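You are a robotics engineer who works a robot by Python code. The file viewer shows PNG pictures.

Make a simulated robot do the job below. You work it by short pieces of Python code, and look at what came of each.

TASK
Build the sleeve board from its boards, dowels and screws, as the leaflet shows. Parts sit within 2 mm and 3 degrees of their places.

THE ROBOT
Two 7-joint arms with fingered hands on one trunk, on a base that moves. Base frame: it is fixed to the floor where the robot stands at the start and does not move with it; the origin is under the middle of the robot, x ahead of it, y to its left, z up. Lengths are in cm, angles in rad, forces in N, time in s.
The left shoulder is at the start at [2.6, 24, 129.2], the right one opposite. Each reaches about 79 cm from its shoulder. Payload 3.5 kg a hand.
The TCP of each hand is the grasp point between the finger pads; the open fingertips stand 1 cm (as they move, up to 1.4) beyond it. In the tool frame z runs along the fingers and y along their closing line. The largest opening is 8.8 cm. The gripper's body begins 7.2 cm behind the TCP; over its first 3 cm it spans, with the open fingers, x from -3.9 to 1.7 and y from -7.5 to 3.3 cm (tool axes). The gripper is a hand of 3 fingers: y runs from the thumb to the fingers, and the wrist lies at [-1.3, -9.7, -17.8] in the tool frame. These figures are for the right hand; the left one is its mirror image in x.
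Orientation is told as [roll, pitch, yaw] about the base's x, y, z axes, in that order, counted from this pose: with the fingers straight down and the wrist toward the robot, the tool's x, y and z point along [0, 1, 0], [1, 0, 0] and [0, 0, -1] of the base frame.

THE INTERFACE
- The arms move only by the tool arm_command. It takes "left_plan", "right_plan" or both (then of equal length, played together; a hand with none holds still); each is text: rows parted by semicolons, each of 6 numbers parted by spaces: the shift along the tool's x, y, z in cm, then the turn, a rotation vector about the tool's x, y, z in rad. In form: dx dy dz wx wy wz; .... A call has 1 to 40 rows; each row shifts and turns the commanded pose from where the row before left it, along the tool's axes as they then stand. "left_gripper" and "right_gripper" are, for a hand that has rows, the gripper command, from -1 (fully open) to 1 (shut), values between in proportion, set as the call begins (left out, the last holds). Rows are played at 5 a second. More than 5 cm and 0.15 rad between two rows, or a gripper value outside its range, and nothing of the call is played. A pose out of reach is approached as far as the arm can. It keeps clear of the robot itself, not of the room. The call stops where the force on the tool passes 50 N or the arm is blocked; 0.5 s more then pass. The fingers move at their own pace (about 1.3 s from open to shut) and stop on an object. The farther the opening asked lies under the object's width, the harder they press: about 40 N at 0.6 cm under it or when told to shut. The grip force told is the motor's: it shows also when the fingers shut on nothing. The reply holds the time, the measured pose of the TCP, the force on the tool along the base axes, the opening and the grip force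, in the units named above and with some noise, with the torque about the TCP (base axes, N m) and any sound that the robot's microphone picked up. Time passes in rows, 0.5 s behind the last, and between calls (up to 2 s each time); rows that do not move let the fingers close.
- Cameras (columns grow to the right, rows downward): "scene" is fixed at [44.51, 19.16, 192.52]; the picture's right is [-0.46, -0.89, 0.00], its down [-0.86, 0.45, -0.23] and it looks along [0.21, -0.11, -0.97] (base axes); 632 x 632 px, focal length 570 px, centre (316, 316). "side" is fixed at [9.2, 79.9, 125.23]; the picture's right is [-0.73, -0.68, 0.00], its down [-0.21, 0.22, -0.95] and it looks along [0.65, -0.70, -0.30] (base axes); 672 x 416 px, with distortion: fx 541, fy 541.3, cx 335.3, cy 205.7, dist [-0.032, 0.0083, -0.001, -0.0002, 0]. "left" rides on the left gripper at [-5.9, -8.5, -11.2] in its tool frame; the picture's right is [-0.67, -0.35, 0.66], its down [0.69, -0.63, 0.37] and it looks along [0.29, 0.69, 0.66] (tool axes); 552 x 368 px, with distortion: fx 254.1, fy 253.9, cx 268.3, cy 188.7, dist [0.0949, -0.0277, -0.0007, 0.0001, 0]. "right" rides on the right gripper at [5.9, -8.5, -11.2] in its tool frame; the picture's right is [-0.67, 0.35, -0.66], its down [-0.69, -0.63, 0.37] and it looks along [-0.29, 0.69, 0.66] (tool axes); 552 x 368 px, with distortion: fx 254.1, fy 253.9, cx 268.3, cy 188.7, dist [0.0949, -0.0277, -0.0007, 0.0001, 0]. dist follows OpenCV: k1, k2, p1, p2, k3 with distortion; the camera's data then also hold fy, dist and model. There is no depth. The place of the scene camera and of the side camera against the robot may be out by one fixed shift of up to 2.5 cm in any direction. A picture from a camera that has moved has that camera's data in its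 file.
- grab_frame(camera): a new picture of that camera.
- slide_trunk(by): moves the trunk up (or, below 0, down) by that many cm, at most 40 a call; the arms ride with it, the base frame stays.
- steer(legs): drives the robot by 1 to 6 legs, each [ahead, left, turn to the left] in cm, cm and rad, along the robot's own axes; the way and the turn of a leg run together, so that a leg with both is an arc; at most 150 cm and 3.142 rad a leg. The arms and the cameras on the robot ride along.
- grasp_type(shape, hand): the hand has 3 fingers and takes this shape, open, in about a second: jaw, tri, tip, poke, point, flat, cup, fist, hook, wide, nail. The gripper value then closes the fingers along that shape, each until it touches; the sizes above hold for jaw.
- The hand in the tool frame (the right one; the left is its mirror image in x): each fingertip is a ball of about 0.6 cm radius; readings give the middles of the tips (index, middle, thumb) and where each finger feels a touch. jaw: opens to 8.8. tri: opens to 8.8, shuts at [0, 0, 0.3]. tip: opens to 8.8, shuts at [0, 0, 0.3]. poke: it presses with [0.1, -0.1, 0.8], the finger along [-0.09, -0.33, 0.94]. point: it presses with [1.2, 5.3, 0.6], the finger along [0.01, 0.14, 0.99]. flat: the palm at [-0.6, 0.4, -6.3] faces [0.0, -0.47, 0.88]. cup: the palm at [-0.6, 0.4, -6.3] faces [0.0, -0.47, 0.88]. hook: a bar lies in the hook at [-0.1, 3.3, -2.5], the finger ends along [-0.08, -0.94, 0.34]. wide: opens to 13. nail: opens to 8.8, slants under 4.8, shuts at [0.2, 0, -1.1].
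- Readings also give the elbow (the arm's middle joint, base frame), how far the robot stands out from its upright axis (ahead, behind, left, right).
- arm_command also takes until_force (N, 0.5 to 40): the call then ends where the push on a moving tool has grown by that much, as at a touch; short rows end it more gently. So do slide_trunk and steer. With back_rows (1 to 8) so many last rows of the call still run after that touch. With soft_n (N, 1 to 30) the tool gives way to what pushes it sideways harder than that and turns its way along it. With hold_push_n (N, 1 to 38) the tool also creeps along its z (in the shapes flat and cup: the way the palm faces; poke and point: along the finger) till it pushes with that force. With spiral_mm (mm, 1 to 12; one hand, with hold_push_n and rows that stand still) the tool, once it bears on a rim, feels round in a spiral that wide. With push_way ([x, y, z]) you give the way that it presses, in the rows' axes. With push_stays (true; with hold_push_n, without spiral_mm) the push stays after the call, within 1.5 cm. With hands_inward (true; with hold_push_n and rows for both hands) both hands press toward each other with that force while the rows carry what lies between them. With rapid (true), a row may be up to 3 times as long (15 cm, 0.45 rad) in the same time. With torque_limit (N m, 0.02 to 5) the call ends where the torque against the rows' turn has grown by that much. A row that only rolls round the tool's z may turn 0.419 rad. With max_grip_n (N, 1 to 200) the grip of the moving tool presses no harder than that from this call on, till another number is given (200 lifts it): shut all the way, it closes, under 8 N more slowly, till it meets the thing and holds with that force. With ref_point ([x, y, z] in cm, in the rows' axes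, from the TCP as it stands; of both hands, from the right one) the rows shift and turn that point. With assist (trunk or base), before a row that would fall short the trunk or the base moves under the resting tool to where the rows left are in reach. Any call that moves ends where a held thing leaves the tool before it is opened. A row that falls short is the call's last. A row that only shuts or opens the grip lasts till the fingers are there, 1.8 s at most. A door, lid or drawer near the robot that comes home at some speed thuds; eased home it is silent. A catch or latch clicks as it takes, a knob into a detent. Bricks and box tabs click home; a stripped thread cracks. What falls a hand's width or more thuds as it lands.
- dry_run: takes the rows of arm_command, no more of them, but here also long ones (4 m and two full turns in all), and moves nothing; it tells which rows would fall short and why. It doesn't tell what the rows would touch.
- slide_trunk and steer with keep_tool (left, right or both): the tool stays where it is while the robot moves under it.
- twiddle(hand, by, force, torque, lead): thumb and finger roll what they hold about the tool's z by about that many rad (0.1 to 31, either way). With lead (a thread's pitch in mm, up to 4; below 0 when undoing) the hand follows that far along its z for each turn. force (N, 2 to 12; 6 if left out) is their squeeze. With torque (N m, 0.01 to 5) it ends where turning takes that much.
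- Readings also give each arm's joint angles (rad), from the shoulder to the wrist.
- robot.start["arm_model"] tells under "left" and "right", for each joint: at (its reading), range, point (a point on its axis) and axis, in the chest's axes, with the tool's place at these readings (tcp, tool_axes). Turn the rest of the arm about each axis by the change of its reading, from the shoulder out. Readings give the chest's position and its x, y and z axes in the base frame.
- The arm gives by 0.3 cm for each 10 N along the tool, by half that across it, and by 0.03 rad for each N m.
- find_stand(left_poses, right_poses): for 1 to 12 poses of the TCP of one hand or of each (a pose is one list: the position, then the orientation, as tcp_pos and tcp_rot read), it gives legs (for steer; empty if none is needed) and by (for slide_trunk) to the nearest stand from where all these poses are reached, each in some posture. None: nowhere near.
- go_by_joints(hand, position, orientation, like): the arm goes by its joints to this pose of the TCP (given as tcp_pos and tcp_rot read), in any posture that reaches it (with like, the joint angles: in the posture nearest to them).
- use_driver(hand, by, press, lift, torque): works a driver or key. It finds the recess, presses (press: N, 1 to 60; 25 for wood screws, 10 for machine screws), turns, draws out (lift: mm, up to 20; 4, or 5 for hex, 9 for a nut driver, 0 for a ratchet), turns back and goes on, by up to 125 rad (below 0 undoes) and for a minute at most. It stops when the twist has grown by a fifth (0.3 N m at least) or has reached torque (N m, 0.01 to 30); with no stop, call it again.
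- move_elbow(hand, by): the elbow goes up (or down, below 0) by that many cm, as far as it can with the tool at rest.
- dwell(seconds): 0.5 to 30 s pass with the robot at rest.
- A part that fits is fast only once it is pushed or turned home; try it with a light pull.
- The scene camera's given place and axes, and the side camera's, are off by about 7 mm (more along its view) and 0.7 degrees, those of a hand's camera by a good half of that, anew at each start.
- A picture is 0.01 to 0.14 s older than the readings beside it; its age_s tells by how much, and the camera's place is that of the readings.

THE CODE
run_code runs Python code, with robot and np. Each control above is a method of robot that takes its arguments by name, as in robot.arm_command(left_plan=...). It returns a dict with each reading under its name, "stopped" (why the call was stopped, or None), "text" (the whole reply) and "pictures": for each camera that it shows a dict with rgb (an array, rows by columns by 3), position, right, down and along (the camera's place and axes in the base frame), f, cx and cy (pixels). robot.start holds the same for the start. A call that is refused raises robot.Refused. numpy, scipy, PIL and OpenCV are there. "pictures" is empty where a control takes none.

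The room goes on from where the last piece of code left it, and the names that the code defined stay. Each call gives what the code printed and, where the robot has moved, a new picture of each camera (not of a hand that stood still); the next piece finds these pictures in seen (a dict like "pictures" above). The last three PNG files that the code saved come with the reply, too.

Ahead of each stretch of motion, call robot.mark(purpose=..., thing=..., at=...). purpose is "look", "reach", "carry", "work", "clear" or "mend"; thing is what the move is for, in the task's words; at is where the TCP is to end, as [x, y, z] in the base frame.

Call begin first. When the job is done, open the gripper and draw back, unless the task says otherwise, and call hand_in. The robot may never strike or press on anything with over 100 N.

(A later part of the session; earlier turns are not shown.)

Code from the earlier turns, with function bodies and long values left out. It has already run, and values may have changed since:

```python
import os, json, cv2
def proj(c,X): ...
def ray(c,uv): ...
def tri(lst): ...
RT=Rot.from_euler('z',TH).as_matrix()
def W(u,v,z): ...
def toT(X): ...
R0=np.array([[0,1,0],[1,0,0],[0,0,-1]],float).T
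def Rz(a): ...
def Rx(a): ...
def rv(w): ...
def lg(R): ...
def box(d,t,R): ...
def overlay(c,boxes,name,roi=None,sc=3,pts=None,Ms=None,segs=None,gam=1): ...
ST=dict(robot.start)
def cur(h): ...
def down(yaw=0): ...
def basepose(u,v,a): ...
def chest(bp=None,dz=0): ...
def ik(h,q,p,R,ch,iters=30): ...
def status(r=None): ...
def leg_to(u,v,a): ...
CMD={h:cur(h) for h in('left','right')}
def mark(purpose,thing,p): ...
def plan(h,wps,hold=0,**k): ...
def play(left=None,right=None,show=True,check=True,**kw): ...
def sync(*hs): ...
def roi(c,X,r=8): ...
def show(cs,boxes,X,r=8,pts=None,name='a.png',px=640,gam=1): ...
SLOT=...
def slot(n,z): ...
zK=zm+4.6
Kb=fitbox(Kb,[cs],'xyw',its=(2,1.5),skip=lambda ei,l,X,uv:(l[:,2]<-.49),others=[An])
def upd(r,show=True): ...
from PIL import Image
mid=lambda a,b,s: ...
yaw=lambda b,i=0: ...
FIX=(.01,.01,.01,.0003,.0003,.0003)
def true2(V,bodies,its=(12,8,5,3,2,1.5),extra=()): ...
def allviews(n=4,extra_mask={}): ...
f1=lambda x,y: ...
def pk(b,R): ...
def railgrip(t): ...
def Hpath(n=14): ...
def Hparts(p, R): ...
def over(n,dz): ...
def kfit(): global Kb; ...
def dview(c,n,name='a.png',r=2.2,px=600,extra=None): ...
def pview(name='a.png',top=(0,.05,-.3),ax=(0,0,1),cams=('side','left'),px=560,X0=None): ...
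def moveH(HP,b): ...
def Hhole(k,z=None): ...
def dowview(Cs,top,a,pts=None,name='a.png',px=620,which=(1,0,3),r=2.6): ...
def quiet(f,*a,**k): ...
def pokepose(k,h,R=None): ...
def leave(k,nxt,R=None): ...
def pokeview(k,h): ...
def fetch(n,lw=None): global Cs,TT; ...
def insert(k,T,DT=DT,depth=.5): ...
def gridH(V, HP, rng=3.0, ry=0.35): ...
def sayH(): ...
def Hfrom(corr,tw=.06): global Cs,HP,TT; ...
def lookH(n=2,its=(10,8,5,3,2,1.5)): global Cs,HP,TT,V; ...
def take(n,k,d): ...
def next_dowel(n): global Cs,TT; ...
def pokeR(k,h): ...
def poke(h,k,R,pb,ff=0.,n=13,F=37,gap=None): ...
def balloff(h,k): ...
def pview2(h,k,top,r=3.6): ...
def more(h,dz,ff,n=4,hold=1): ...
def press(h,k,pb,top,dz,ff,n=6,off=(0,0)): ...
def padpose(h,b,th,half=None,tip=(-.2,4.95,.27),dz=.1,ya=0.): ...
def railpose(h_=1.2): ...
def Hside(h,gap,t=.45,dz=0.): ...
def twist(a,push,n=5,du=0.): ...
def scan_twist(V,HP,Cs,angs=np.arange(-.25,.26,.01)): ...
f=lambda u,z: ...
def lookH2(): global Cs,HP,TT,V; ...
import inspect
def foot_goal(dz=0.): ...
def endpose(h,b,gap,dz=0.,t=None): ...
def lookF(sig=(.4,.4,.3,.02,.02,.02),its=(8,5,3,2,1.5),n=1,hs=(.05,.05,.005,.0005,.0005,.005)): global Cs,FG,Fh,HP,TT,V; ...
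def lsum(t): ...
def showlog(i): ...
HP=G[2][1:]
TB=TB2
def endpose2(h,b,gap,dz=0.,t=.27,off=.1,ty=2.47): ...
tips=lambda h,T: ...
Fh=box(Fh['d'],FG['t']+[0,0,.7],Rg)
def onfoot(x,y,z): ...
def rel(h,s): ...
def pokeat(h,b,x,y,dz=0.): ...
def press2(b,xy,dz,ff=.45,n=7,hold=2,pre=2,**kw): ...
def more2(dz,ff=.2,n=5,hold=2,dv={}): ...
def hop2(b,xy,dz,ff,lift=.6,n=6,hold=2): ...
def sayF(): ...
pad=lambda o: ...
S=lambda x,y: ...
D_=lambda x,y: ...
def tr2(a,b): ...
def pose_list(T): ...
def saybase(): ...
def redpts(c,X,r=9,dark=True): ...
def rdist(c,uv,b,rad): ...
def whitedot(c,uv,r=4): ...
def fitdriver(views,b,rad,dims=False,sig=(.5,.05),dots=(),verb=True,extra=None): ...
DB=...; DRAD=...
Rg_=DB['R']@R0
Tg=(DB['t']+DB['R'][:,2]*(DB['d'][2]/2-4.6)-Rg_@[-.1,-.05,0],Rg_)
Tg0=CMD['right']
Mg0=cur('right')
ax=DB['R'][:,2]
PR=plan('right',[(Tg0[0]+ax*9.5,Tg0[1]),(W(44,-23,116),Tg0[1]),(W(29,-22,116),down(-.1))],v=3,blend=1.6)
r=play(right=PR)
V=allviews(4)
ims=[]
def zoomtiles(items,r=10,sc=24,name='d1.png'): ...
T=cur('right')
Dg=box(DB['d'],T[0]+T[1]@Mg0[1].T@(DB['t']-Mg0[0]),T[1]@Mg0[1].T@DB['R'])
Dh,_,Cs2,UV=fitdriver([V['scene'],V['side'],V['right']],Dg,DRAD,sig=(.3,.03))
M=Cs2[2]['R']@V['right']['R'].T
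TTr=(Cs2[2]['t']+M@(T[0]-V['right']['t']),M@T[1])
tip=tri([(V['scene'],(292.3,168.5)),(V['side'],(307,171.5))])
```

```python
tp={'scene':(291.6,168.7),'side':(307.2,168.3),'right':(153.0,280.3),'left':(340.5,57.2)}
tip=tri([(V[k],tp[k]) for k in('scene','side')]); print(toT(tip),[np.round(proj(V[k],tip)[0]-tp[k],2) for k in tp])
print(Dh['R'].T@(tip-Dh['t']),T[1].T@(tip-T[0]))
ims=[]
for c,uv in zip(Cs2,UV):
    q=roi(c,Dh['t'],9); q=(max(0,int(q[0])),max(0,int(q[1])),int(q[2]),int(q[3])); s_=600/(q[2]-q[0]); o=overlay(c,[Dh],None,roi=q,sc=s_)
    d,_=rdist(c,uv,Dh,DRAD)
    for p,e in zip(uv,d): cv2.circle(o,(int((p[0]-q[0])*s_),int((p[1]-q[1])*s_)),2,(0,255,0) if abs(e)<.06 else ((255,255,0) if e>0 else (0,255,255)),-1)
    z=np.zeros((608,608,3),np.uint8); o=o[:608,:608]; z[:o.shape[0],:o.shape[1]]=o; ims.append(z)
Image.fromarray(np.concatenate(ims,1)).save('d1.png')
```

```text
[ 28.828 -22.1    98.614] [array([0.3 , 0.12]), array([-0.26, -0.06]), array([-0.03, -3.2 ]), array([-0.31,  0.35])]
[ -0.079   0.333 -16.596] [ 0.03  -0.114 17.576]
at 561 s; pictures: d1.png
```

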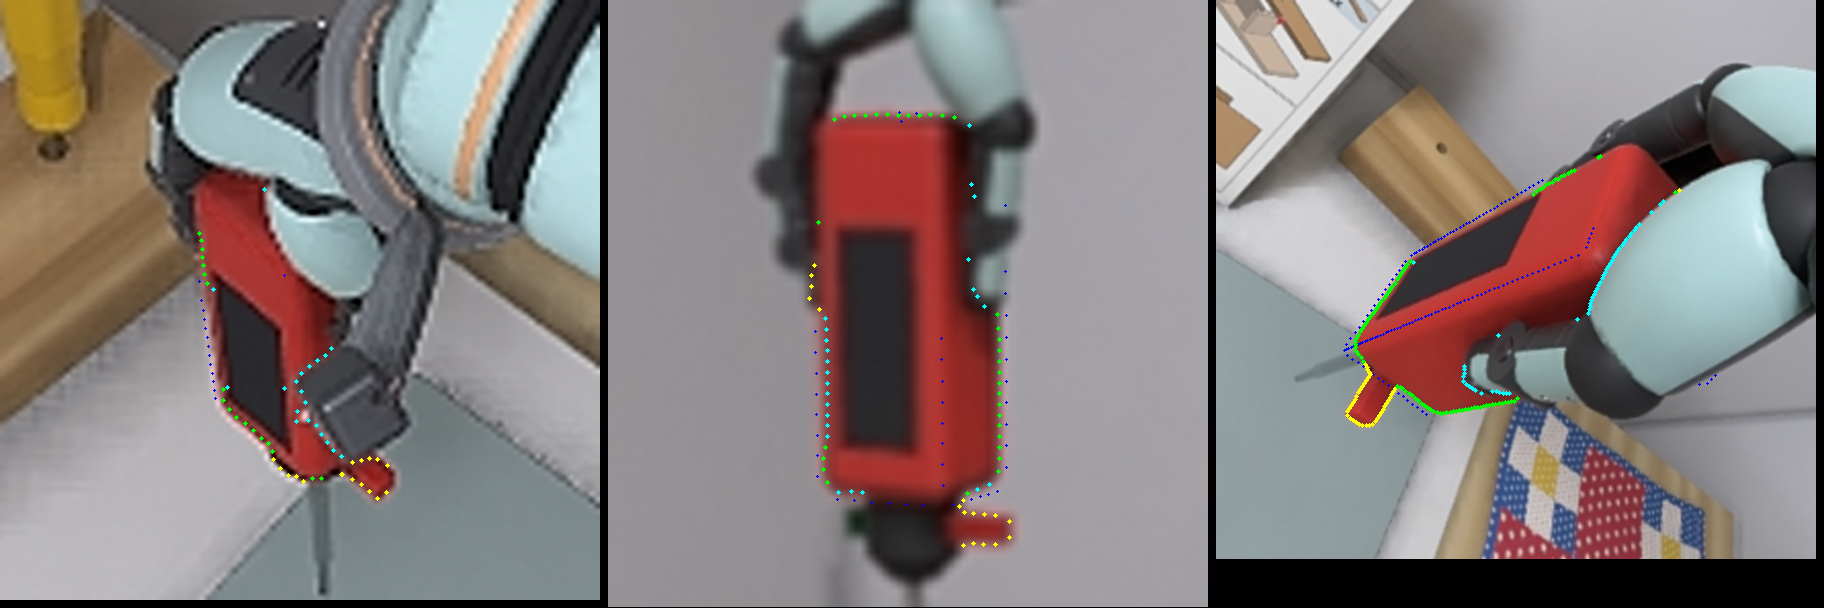

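```python
c=V['right']; d=T[1].T@ray(c,tp['right'])[0]; o=T[1].T@(c['t']-T[0]); TIP=o+d*(17.55-o[2])/d[2]; print(TIP)
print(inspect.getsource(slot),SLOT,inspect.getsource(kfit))
q0=np.array([1.2,.9,-1.,1.7,1.4,-1.7,1.7])
hA=Fh['t']+Fh['R']@[0,1.25,.9]; hB=Fh['t']+Fh['R']@[0,12.05,.9]
for bpar in[(-33,-8,0.),(-36,-8,0),(-36,-5,0),(-34,-8,.2)]:
  print(bpar)
  for ya in(0,.4,.8):
    s=''
    for X in(W(12.1,-20.7,92.6),W(12.1,-20.7,103),hA+[0,0,5],hB+[0,0,5],hB):
        q,ep,er,el,wr=ik('right',q0,X+[0,0,17.55],down(ya),chest(basepose(*bpar),0),60); s+=' |'+('' if ep<.1 else 'X')+str(np.round(q,1))[1:-1].replace('  ',' ')
    print('  ',ya,s)
```

```text
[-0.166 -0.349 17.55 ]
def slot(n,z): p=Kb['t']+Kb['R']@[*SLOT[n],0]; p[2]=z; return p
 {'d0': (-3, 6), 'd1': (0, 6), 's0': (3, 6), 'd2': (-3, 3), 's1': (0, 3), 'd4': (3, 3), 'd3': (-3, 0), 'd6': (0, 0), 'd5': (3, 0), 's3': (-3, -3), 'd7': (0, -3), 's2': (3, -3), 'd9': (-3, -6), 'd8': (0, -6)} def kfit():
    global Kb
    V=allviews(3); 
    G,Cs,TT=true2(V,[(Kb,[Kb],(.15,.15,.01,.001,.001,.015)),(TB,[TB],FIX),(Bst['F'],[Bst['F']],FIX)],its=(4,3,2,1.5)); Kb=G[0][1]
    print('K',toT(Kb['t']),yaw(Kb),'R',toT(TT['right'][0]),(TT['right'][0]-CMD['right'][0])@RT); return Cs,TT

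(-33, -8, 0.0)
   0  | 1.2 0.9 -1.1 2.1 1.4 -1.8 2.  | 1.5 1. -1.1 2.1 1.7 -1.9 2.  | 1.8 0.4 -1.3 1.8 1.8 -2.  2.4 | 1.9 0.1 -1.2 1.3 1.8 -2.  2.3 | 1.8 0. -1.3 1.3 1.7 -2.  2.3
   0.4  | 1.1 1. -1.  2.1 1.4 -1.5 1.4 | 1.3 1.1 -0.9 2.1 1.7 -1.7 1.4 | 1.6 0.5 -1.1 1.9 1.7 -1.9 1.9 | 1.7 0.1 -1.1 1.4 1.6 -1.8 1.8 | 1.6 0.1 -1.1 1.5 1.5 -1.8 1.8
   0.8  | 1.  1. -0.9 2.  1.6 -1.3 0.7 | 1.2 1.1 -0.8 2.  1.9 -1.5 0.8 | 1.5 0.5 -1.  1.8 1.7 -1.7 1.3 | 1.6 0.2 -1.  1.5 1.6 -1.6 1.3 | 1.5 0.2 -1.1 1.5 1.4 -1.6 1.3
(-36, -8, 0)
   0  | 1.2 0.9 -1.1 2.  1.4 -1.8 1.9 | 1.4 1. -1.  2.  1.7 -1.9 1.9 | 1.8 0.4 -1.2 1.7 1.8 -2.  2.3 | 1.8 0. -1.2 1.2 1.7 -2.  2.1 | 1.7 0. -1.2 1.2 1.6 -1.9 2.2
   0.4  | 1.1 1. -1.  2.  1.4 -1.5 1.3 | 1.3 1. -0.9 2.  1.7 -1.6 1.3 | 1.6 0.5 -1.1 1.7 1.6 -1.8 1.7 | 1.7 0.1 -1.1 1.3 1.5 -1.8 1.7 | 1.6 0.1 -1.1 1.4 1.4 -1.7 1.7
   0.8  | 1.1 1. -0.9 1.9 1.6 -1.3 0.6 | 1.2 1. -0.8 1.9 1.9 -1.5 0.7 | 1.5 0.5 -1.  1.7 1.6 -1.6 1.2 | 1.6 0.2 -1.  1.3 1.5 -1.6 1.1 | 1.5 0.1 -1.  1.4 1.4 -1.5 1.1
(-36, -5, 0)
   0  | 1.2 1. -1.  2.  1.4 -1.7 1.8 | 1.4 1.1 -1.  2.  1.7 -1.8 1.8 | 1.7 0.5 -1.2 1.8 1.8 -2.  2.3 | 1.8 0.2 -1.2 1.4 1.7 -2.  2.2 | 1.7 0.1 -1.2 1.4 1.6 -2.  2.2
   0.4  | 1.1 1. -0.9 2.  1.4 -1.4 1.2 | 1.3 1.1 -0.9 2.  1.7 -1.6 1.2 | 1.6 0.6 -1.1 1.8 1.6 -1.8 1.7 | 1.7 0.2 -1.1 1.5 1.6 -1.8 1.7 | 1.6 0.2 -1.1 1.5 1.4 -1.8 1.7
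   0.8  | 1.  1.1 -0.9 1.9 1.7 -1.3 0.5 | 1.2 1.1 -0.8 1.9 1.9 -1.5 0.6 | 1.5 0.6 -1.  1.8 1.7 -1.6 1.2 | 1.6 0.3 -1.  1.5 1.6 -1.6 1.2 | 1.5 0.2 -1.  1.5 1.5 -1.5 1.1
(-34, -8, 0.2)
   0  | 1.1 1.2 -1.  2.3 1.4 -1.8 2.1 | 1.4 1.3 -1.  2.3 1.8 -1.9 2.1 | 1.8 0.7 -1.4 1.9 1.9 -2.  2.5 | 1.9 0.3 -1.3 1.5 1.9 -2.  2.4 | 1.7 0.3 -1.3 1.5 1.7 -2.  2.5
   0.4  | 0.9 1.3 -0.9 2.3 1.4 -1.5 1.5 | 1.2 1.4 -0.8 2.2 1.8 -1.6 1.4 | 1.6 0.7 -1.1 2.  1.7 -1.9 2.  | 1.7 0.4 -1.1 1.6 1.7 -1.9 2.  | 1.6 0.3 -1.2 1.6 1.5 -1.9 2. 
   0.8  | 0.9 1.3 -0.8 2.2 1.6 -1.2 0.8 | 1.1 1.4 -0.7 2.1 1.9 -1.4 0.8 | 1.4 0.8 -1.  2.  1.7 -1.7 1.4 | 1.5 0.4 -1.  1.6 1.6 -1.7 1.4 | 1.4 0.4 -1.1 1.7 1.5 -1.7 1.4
at 561 s; pictures: none, as the robot has not moved
```

```python
BS=(-34,-5.5,.08); mark('carry','electric driver',slot('s2',92.6+1.5+17.55))
r=robot.steer(legs=[leg_to(*BS)],keep_tool='both'); upd(r,False); status(r); saybase(); sync()
RS=down(.45); zS=zK+.87
# lean of the bit in the hand: keep the bit, not the tool's z, plumb
AX=TIP-np.array([-.15,-.2,0]); AX/=np.linalg.norm(AX)
def plumb(R): a=R@AX; return rv(np.cross(a,[0,0,-1]))@R
RS=plumb(RS)
def tipat(X,R=None): R=RS if R is None else R; return X-R@TIP,R
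PR=plan('right',[tipat(W(18,-27,98.5),mid(CMD['right'][1],RS,.7)),tipat(slot('s2',zS+4.)),tipat(slot('s2',zS+1.3))],v=3.2,w=.1,blend=2.5,ease=3)
r=play(right=PR)
```

```text
L [  8.577   8.774 102.69 ] dcmd [-0.015 -0.265 -0.02 ] [ 0.002 -0.001 -0.005] F [ 0.7  0.6 -0.2] M [0.   0.01 0.01] w 0.0 0.1
R [ 29.009 -22.45  116.15 ] dcmd [ 0.009 -0.45   0.15 ] [ 0.002 -0.006 -0.01 ] F [ 0.2 -0.1 -3.8] M [-0.02 -0.04 -0.03] w 2.47 40.7
  > right_touch: [[0.57, 1.82, 0.39], [-0.92, 1.95, 0.39], [-0.02, -2.3, 0.32]]
base [-34.258  -5.538] 0.068 [-36.4, 9.1]
L [  8.569   8.755 102.69 ] dcmd [-0.008 -0.018  0.   ] [0. 0. 0.] F [-0.5  0.8 -0.2] M [0.02 0.03 0.01] w 0.0 0.1
R [ 12.2   -29.603 111.09 ] dcmd [ 0.047 -0.114 -0.346] [-0.004  0.001 -0.006] F [-0.6 -0.8 -2.5] M [-0.01  0.    0.01] w 2.47 40.1
  > right_touch: [[0.56, 1.94, 0.33], [-0.98, 1.88, 0.44], [-0.03, -2.25, 0.31]]
  > right joints allow a turn about the tool's z of: [1.396, -1.92]
at 569 s; pictures: scene, right, side
```

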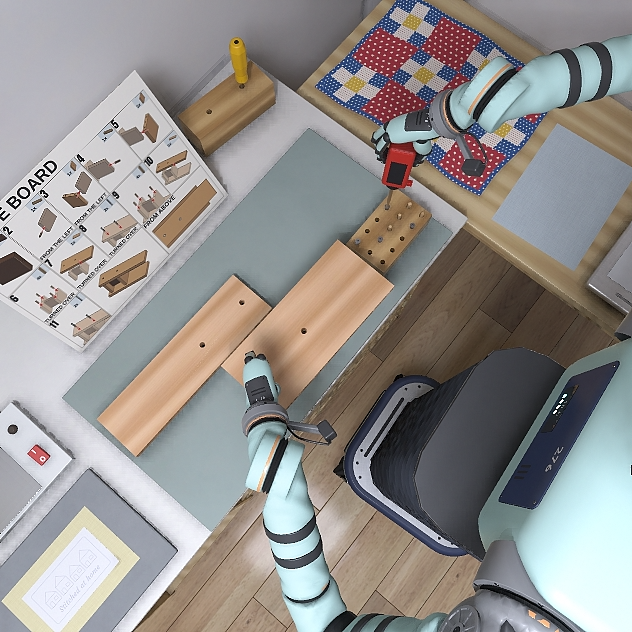

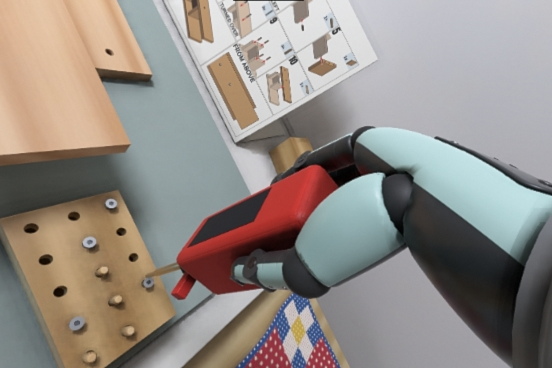

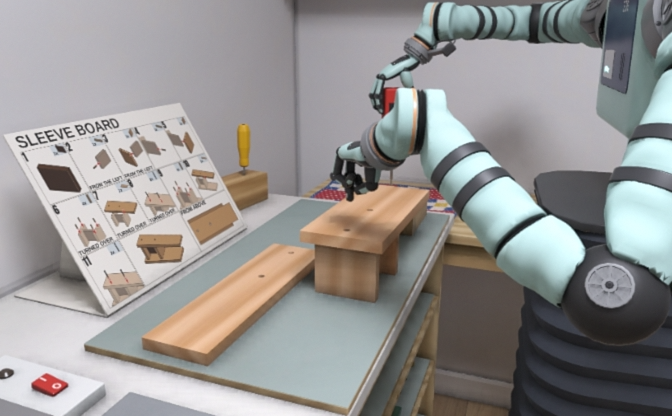

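```python
V=allviews(8); T=cur('right')
G,Cs,TT=true2(V,[(Kb,[Kb],(.1,.1,.01,.001,.001,.01)),(TB,[TB],FIX),(Fh,[Fh],(.05,.05,.01,.001,.001,.003))],its=(4,3,2,1.5),extra=HP); Kb=G[0][1]; Fh=G[2][1]
Cn=dict(zip(V,Cs)); print(toT(TT['right'][0]),(TT['right'][0]-CMD['right'][0])@RT,ST['right_fingertips'])
X=slot('s2',zS); tp_=TT['right'][0]+TT['right'][1]@TIP
zoomtiles([(Cn[k],proj(Cn[k],X+[0,0,.6])[0],np.array([X,tp_])) for k in('right','scene')],r=16,sc=24)
```

```text
body 0 [  9.02  -26.67   89.436] moved [-0.037  0.022  0.002 -0.    -0.001 -0.001]
 body 1 [22.585 16.5   88.04 ] moved [-0.002  0.003  0.006  0.    -0.    -0.   ]
 body 2 [ 8.116 -1.702 97.018] moved [ 0.006 -0.024 -0.003 -0.     0.    -0.001]
 view 0 [ 0.192 -0.055 -0.151 -0.002 -0.004 -0.002] [(0, 0, 5, 0.64), (1, 0, 21, 0.1), (2, 0, 168, 0.1)]
 view 1 [ 0.091  0.055 -0.047  0.005  0.002  0.001] [(0, 0, 154, 0.07), (1, 0, 48, 0.09), (2, 0, 108, 0.07)]
 view 2 [-0.01   0.014 -0.051  0.     0.    -0.   ] [(0, 0, 72, 0.1), (1, 0, 121, 0.07), (2, 0, 102, 0.03)]
 view 3 [ 0.02  -0.046 -0.031 -0.     0.001  0.   ] [(0, 0, 43, 0.21), (1, 0, 304, 0.15), (2, 0, 231, 0.1)]
[ 12.272 -29.486 111.015] [ 0.119  0.003 -0.421] [[0.55, 2.02, 0.3], [-0.98, 2.06, 0.43], [-0.12, -2.53, 0.38]]
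(134, 265) (371, 189)
at 569 s; pictures: d1.png
```

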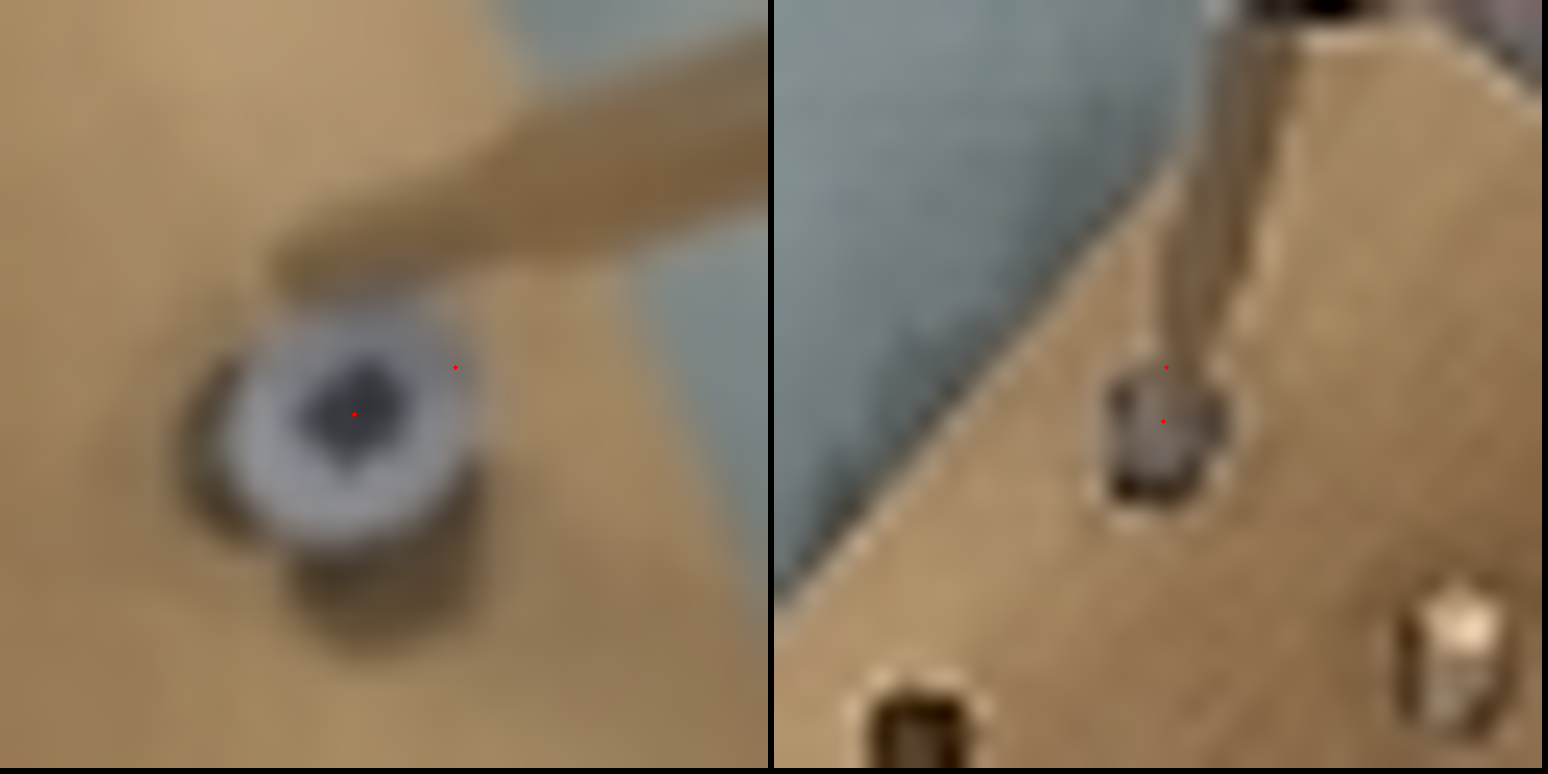

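```python
def tip_from(c1,uv,c2,line):
    d1=ray(c1,uv)[0]; n=np.cross(ray(c2,line[0])[0],ray(c2,line[1])[0]); s=(c2['t']-c1['t'])@n/(d1@n); return c1['t']+s*d1
Z=lambda x,y:(371+(x-774)/24,189+y/24)
tip=tip_from(Cn['right'],(145.7,276.2),Cn['scene'],[Z(1258,60),Z(1192,350)]); Tt=TT['right']
print(toT(tip),(tip-X)@RT,Tt[1].T@(tip-Tt[0]))
def redfilter(c,uv,b): d,_=rdist(c,uv,b,DRAD); return uv[np.abs(d)<.35]
Dg=box(DB['d'],Tt[0]+Tt[1]@[-.1,-.2,.95],Tt[1]@R0.T@Rx(0))
cr_=dict(Cn['right'],sig=(.02,.0005)); cs_=dict(Cn['scene'],sig=(.02,.0002))
Dh,_,Cs2,UV=fitdriver([cs_,cr_],Dg,DRAD,sig=(.3,.05),extra=lambda g,C:(proj(C[1],g['t']+g['R']@[0,0,-16.6])[0]-(145.7,276.2))/.3)
print('in tool',Tt[1].T@(Dh['t']-Tt[0]),lg(Tt[1].T@Dh['R']@R0),'tip',Tt[1].T@(Dh['t']+Dh['R']@[0,0,-16.6]-Tt[0]),(Dh['t']+Dh['R']@[0,0,-16.6]-X)@RT)
def dshow(Cs2,UV,Dh,name='d1.png'):
    ims=[]
    for c,uv in zip(Cs2,UV):
        q=roi(c,Dh['t']-Dh['R'][:,2]*3,13); q=(max(0,int(q[0])),max(0,int(q[1])),int(q[2]),int(q[3])); s_=600/(q[2]-q[0]); o=overlay(c,[],None,roi=q,sc=s_,pts=Dh['t']+Dh['R']@[0,0,-16.6])
        d,_=rdist(c,uv,Dh,DRAD)
        for p,e in zip(uv,d): cv2.circle(o,(int((p[0]-q[0])*s_),int((p[1]-q[1])*s_)),2,(0,255,0) if abs(e)<.06 else ((255,255,0) if e>0 else (0,255,255)),-1)
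        z=np.zeros((608,608,3),np.uint8); o=o[:608,:608]; z[:o.shape[0],:o.shape[1]]=o; ims.append(z)
    Image.fromarray(np.concatenate(ims,1)).save(name)
dshow(Cs2,UV,Dh)
```

```text
[ 11.584 -28.962  93.721] [-0.416  0.728  1.138] [ 0.708 -0.507 17.293]
driver [ 12.207 -29.76  110.077] [0.054 0.021 0.458] [ 4.114  4.103 10.767] 0.58
   47 med 0.038 [ 0.001 -0.001  0.    -0.    -0.    -0.   ]
   164 med 0.070 [-0.     0.003 -0.     0.    -0.     0.   ]
in tool [-0.223 -0.183  0.936] [ 0.015  0.053 -0.013] tip [ 0.654 -0.438 17.511] [-0.329  0.71   0.921]
at 569 s; pictures: d1.png
```

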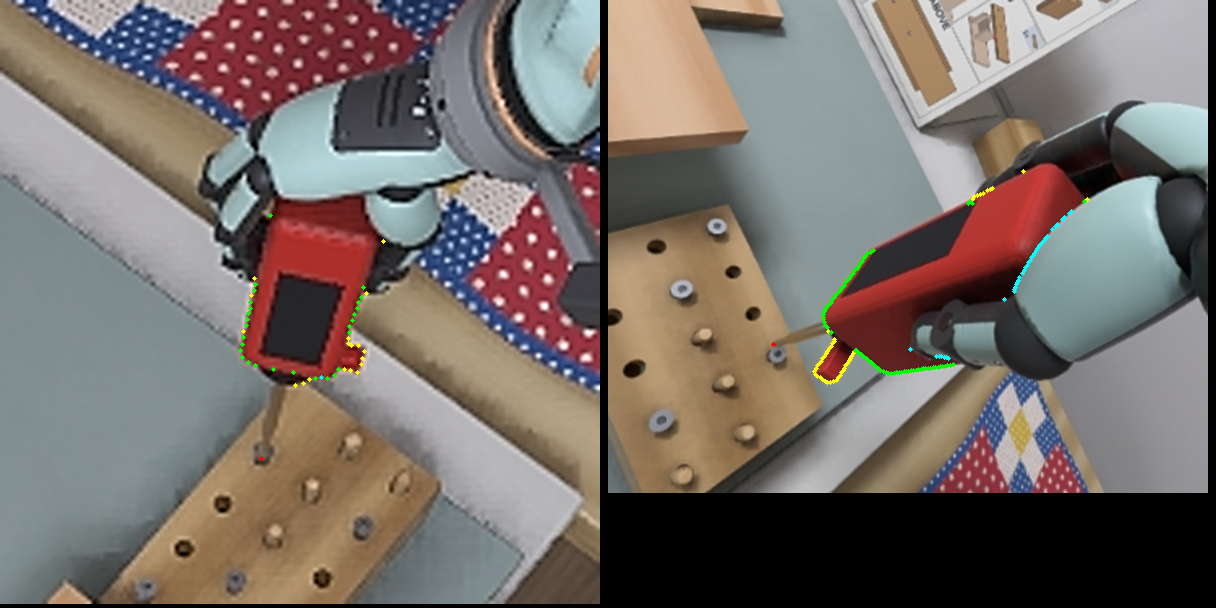

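```python
def settip(Dh,Tt):
    global TIP,AX,RS
    TIP=Tt[1].T@(Dh['t']+Dh['R']@[0,0,-16.6]-Tt[0]); AX=-Tt[1].T@Dh['R'][:,2]
settip(Dh,Tt); CMD['right']=(cur('right')[0]+.9*(Tt[0]-cur('right')[0]),rv(.7*lg(Tt[1]@cur('right')[1].T))@cur('right')[1])
RS=plumb(down(.45))
mark('reach','screw',tipat(X+[0,0,.7])[0])
r=play(right=plan('right',[tipat(X+[0,0,.7])],v=.5,w=.02,hold=1),check=False)
def lookK(n=6):
    global V,Cs,TT,Cn,Kb,Fh
    V=allviews(n)
    G,Cs,TT=quiet(true2,V,[(Kb,[Kb],(.05,.05,.01,.001,.001,.005)),(TB,[TB],FIX),(Fh,[Fh],(.05,.05,.01,.001,.001,.003))],its=(4,3,2,1.5),extra=HP); Kb=G[0][1]; Fh=G[2][1]; Cn=dict(zip(V,Cs))
    print('true',toT(TT['right'][0]),(TT['right'][0]-CMD['right'][0])@RT,ST['right_fingertips'])
lookK(); X=slot('s2',zS); tp_=TT['right'][0]+TT['right'][1]@TIP; print((tp_-X)@RT)
zoomtiles([(Cn[k],proj(Cn[k],X+[0,0,.6])[0],np.array([X,tp_])) for k in('right','scene')],r=16,sc=24)
```

```text
L [  8.56    8.759 102.7  ] dcmd [-0.017 -0.014  0.01 ] [-0.002 -0.002 -0.001] F [-0.2 -0.6  0.9] M [0.   0.01 0.01] w 0.0 0.0
R [ 12.007 -29.445 111.17 ] dcmd [-0.027 -0.073  0.361] [ 0.001 -0.005  0.002] F [ 0.8  0.1 -3.6] M [ 0.02  0.   -0.02] w 2.47 40.3
  > right_touch: [[0.62, 1.97, 0.39], [-0.99, 1.87, 0.42], [0.03, -2.25, 0.33]]
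  > right joints allow a turn about the tool's z of: [1.222, -1.92]
true [ 12.008 -29.372 110.949] [-0.025  0.001  0.14 ] [[0.55, 2.02, 0.3], [-0.98, 2.06, 0.43], [-0.12, -2.53, 0.38]]
[0.023 0.093 0.839]
(129, 261) (371, 189)
at 571 s; pictures: scene, right, side, d1.png
```

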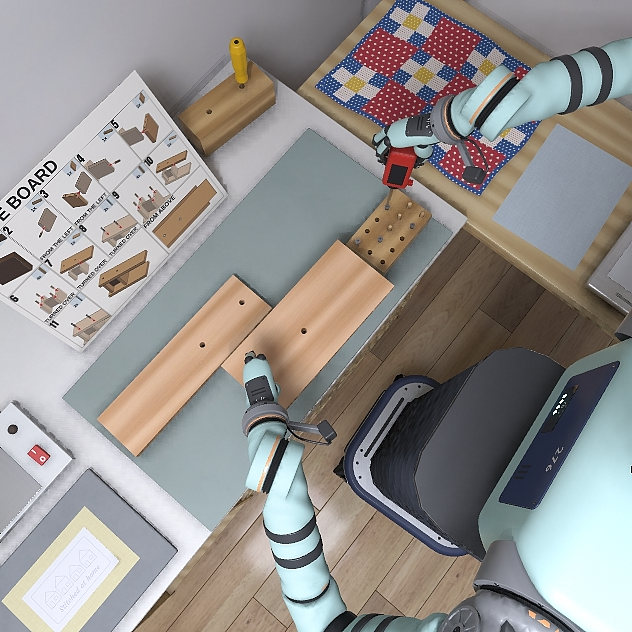

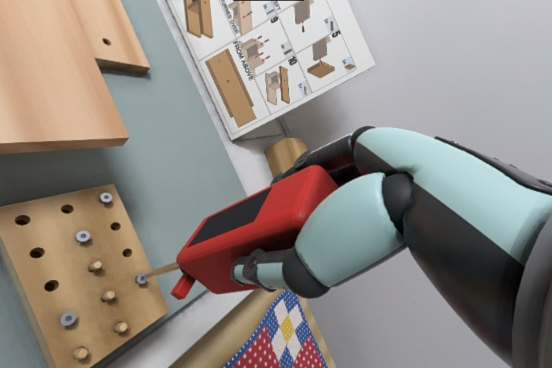

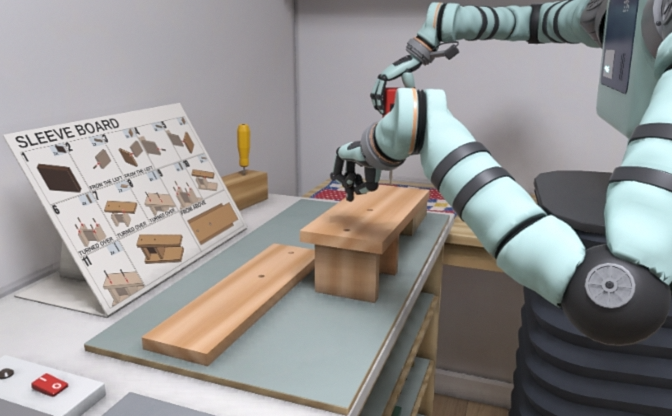

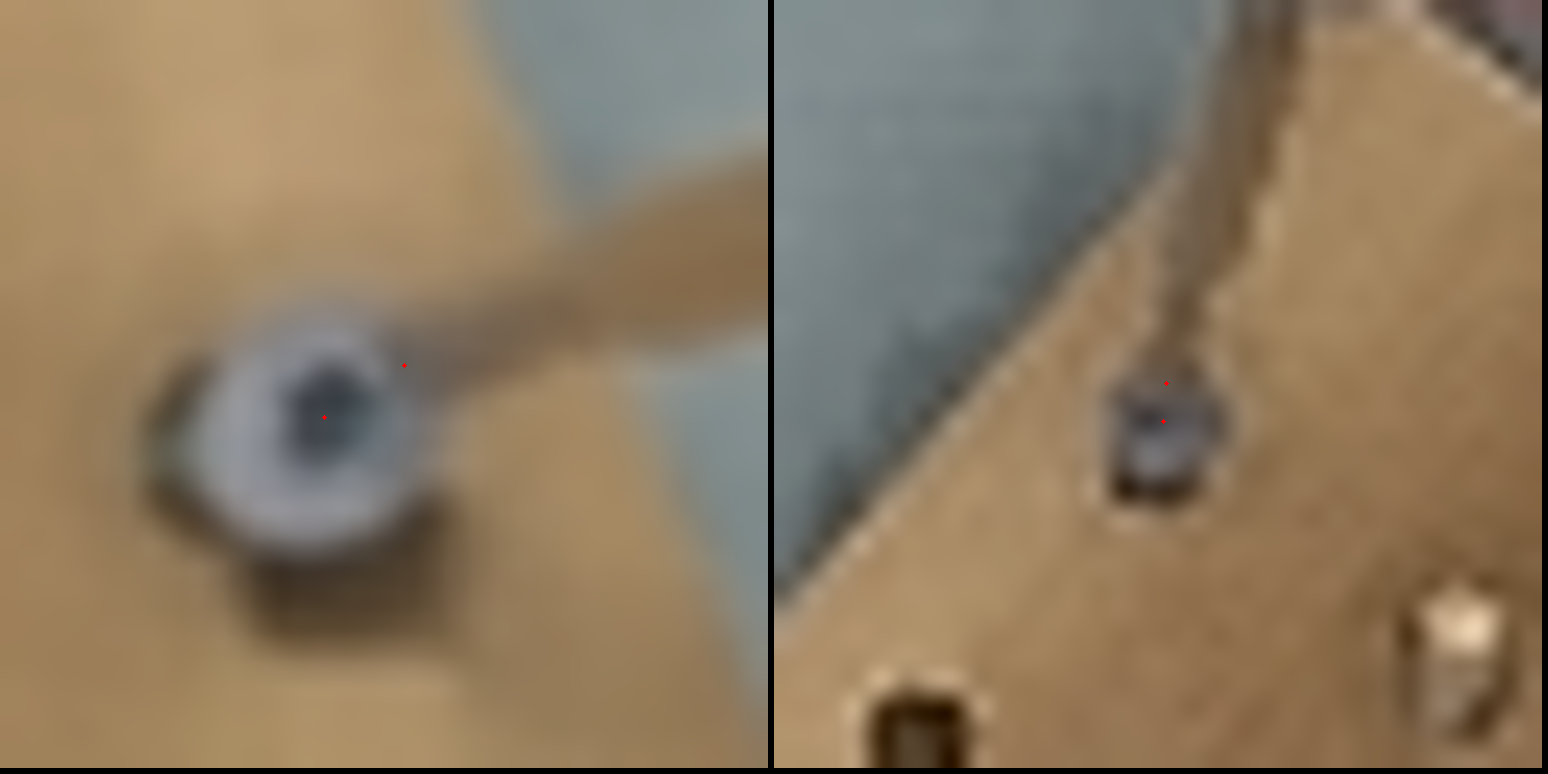

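```python
mark('work','screw',CMD['right'][0]+[0,0,1])
before=cur('right')
r=robot.use_driver(hand='right',by=1.0,press=6,lift=20); upd(r,False); status(r)
print(r['text'])
lookK(); tp_=TT['right'][0]+TT['right'][1]@TIP; print((tp_-X)@RT)
zoomtiles([(Cn[k],proj(Cn[k],X+[0,0,1.6])[0],np.array([X,tp_])) for k in('right','scene')],r=24,sc=16)
```

```text
STOPPED: nothing hangs on the bit
L [  8.56    8.759 102.7  ] dcmd [-0.017 -0.014  0.01 ] [-0.002 -0.002 -0.001] F [-0.4  0.4  0.4] M [-0.01  0.01 -0.01] w 0.0 0.1
R [ 10.874 -28.453 113.11 ] dcmd [-1.159  0.919  2.301] [-0.045 -0.041  0.001] F [ 0.4 -0.6 -3.7] M [-0.02 -0.01  0.  ] w 2.42 40.2
  > right_touch: [[0.29, 1.89, 0.28], [-1.01, 1.66, 0.27], [0.5, -2.37, 0.29]]
  > turned: 0.0
  > stopped: nothing hangs on the bit
clock: 627.8
left_tcp_pos: [60.65, 20.11, 102.7]
left_tcp_rot: [-0.096, -0.341, -0.093]
left_contact_force: [-0.5, 0.2, 0.4]
left_mean force: [-0.07, 0.06, 0.07]
left_ft_torque: [-0.01, 0.01, -0.01]
left_grip_width: 0.0
left_gripper_force: 0.1
left_shape: poke
left_fingertips: [[-0.24, 0.0, 0.33], [0.81, -0.39, -3.98], [-0.45, -0.24, -3.38]]
left_joint angles: [0.26, 0.513, -0.342, 2.162, 0.972, -1.316, 0.543]
left_elbow: [20.24, 29.1, 103.55]
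right_tcp_pos: [77.34, -13.23, 113.11]
right_tcp_rot: [-0.111, -0.033, 0.855]
right_contact_force: [0.6, -0.4, -3.7]
right_mean force: [-0.01, 0.07, -3.3]
right_ft_torque: [-0.01, -0.02, 0.0]
right_grip_width: 2.42
right_gripper_force: 40.2
right_shape: jaw
right_fingertips: [[0.25, 2.0, 0.25], [-1.08, 1.91, 0.33], [0.58, -2.61, 0.27]]
right_touch: [[0.29, 1.89, 0.28], [-1.01, 1.66, 0.27], [0.5, -2.37, 0.29]]
right_joint angles: [0.867, 1.456, -0.757, 2.255, 1.461, -1.307, 1.063]
right_elbow: [63.65, -48.25, 130.1]
trunk travel left (down, up): [-36.4, 9.1]
robot x, y, heading: [26.84, -9.8, 0.47]
stands out: [48.4, 25.7, 44.5, 58.1]
chest position: [25.21, -10.59, 128.87]
chest axes: [[0.8897, 0.4559, -0.0254], [-0.456, 0.89, 0.0007], [0.0229, 0.0109, 0.9997]]
turned: 0.0
stopped: nothing hangs on the bit
true [ 11.092 -28.404 112.927] [-0.941  0.969  2.118] [[0.25, 2.0, 0.25], [-1.08, 1.91, 0.33], [0.58, -2.61, 0.27]]
[-0.203  0.263  2.859]
(118, 255) (364, 179)
at 628 s; pictures: scene, right, side, d1.png
```

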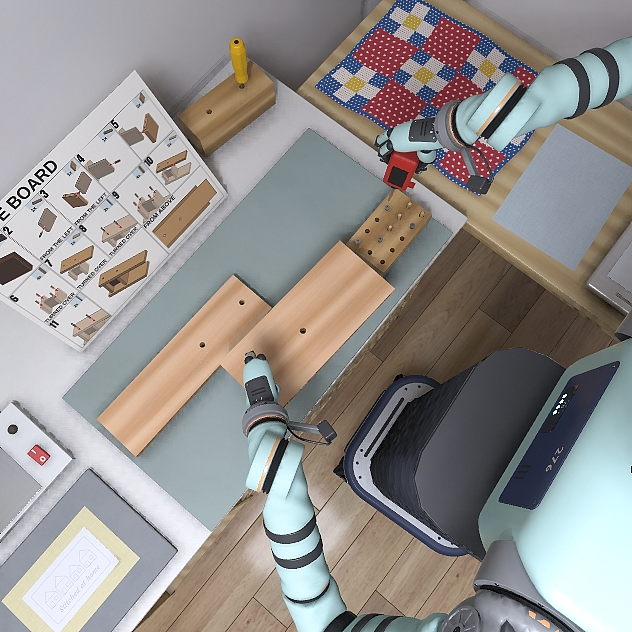

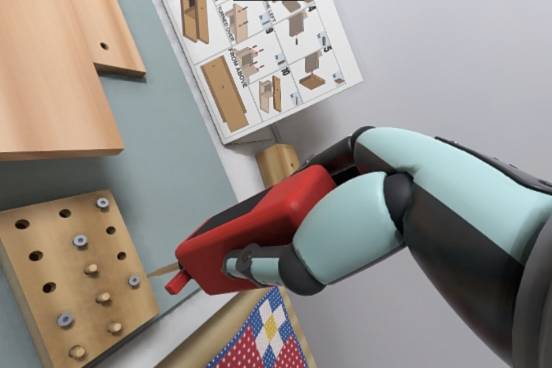

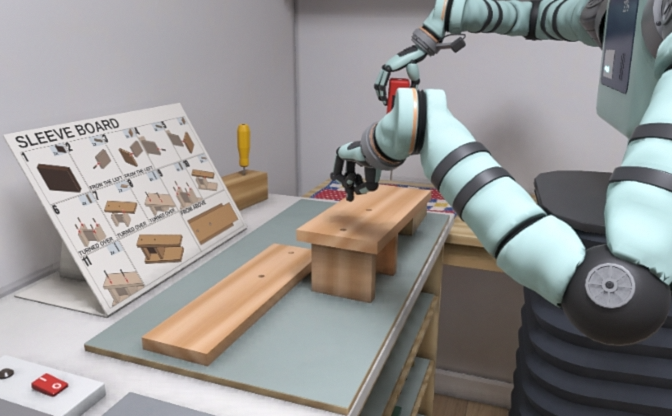

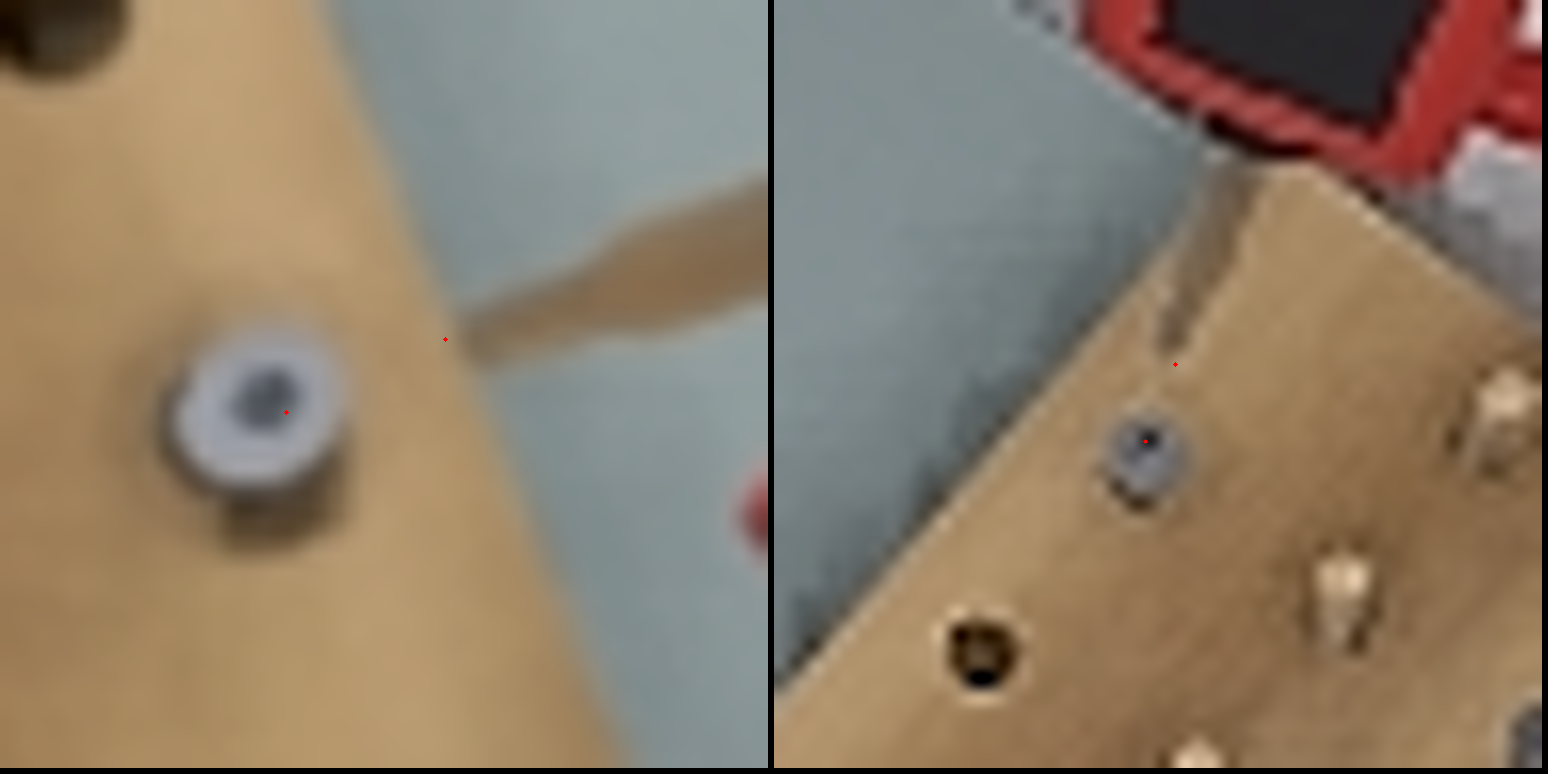

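```python
Fold=dict(Fh); Fh=box(Fh['d'],Fh['t']+RT@[.3,.2,0],RT@Rz(yaw(Fh)-.03))
def asm(Fh,tw):
    Rh_=Fh['R']@Rx(-np.pi/2); c=Fh['t']+Fh['R']@[0,6.72,-5.4]; P=Hparts(c,Rh_); P[1]['R']=P[1]['R']@Rz(tw); return P
print([np.round(toT(b['t']),2) for b in asm(Fold,0)],[np.round(toT(b['t']),2) for b in HP],[round(float(np.arcsin(-b['R'][2,0])),3) for b in asm(Fold,.03)])
HP=asm(Fh,-.035)
G,Cs,TT=true2(V,[(Fh,[Fh]+HP,(.5,.5,.01,.001,.001,.05)),(TB,[TB],(.1,.1,.003,.0003,.0003,.005)),(Kb,[Kb],(.2,.2,.01,.001,.001,.02))],its=(10,6,4,3,2,1.5))
Fh=G[0][1]; HP=G[0][2:]; TB=G[1][1]; Kb=G[2][1]; Cn=dict(zip(V,Cs)); print(toT(Fh['t']),yaw(Fh)); Tt=TT['right']; print(toT(Tt[0]),(Tt[0]-cur('right')[0])@RT)
show([Cn['scene'],Cn['side'],Cn['left']],[Fh]+HP,Fh['t']-[0,0,3],r=20,name='d2.png',px=560)
Dg=box(DB['d'],Tt[0]+Tt[1]@[-.1,-.2,.95],Tt[1]@Rz(.2)@R0.T)
uvt=(118+465/16,255+350/16)
Dh,_,Cs2,UV=fitdriver([dict(Cn[k],sig=(.02,.0004)) for k in('scene','right','side')],Dg,DRAD,sig=(.3,.1),extra=lambda g,C:np.r_[(proj(C[1],g['t']+g['R']@[0,0,-16.6])[0]-uvt)/.3,(proj(C[0],g['t']+g['R']@[0,0,-16.6])[0]-(364+(1168-774)/16,179+350/16))/.3])
print('in tool',Tt[1].T@(Dh['t']-Tt[0]),lg(Tt[1].T@Dh['R']@R0),'tip',Tt[1].T@(Dh['t']+Dh['R']@[0,0,-16.6]-Tt[0]),(Dh['t']+Dh['R']@[0,0,-16.6]-slot('s2',zS))@RT)
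dshow(Cs2,UV,Dh)
```

```text
[array([ 8.32, -0.28, 91.62]), array([ 8.69,  5.11, 91.63]), array([ 9.07, 10.49, 91.64])] [array([ 8.18, -0.28, 91.59]), array([ 8.36,  5.05, 91.56]), array([ 8.49, 10.48, 91.61])] [0.0, 0.03, 0.0]
 body 0 [ 8.183 -1.536 97.024] moved [-0.342 -0.129  0.002  0.001 -0.     0.027]
 body 1 [22.534 16.544 88.034] moved [-0.053  0.047  0.001  0.    -0.    -0.001]
 body 2 [  8.968 -26.618  89.44 ] moved [-0.059  0.07   0.001 -0.     0.    -0.   ]
 view 0 [ 0.18  -0.04  -0.13   0.001 -0.001 -0.001] [(0, 0, 162, 0.09), (0, 1, 60, 0.09), (1, 0, 21, 0.03), (2, 0, 5, 0.22)]
 view 1 [ 0.146  0.09  -0.184  0.003 -0.001  0.001] [(0, 0, 96, 0.08), (1, 0, 46, 0.08), (2, 0, 152, 0.06)]
 view 2 [-0.025  0.029 -0.068  0.001  0.    -0.   ] [(0, 0, 112, 0.1), (1, 0, 120, 0.06), (2, 0, 76, 0.06)]
 view 3 [ 0.015 -0.042 -0.059  0.     0.001  0.   ] [(0, 0, 234, 0.12), (0, 1, 36, 0.28), (0, 3, 88, 0.27), (1, 0, 295, 0.14), (2, 0, 42, 0.2)]
[ 8.183 -1.536 97.024] -0.0724387335339473
[ 11.031 -28.316 112.928] [ 0.157  0.137 -0.182]
driver [ 10.857 -28.522 112.04 ] [-0.064 -0.05   0.283] [ 4.114  4.103 10.767] 0.58
   43 med 0.050 [-0.008 -0.004  0.    -0.     0.    -0.   ]
   178 med 0.104 [ 0.007  0.005 -0.     0.    -0.     0.   ]
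   45 med 0.060 [ 0.003  0.001 -0.     0.    -0.     0.   ]
in tool [-0.013 -0.278  0.886] [0.01  0.031 0.169] tip [ 0.519 -0.406 17.477] [-0.127  0.179  2.911]
at 628 s; pictures: d2.png, d1.png
```

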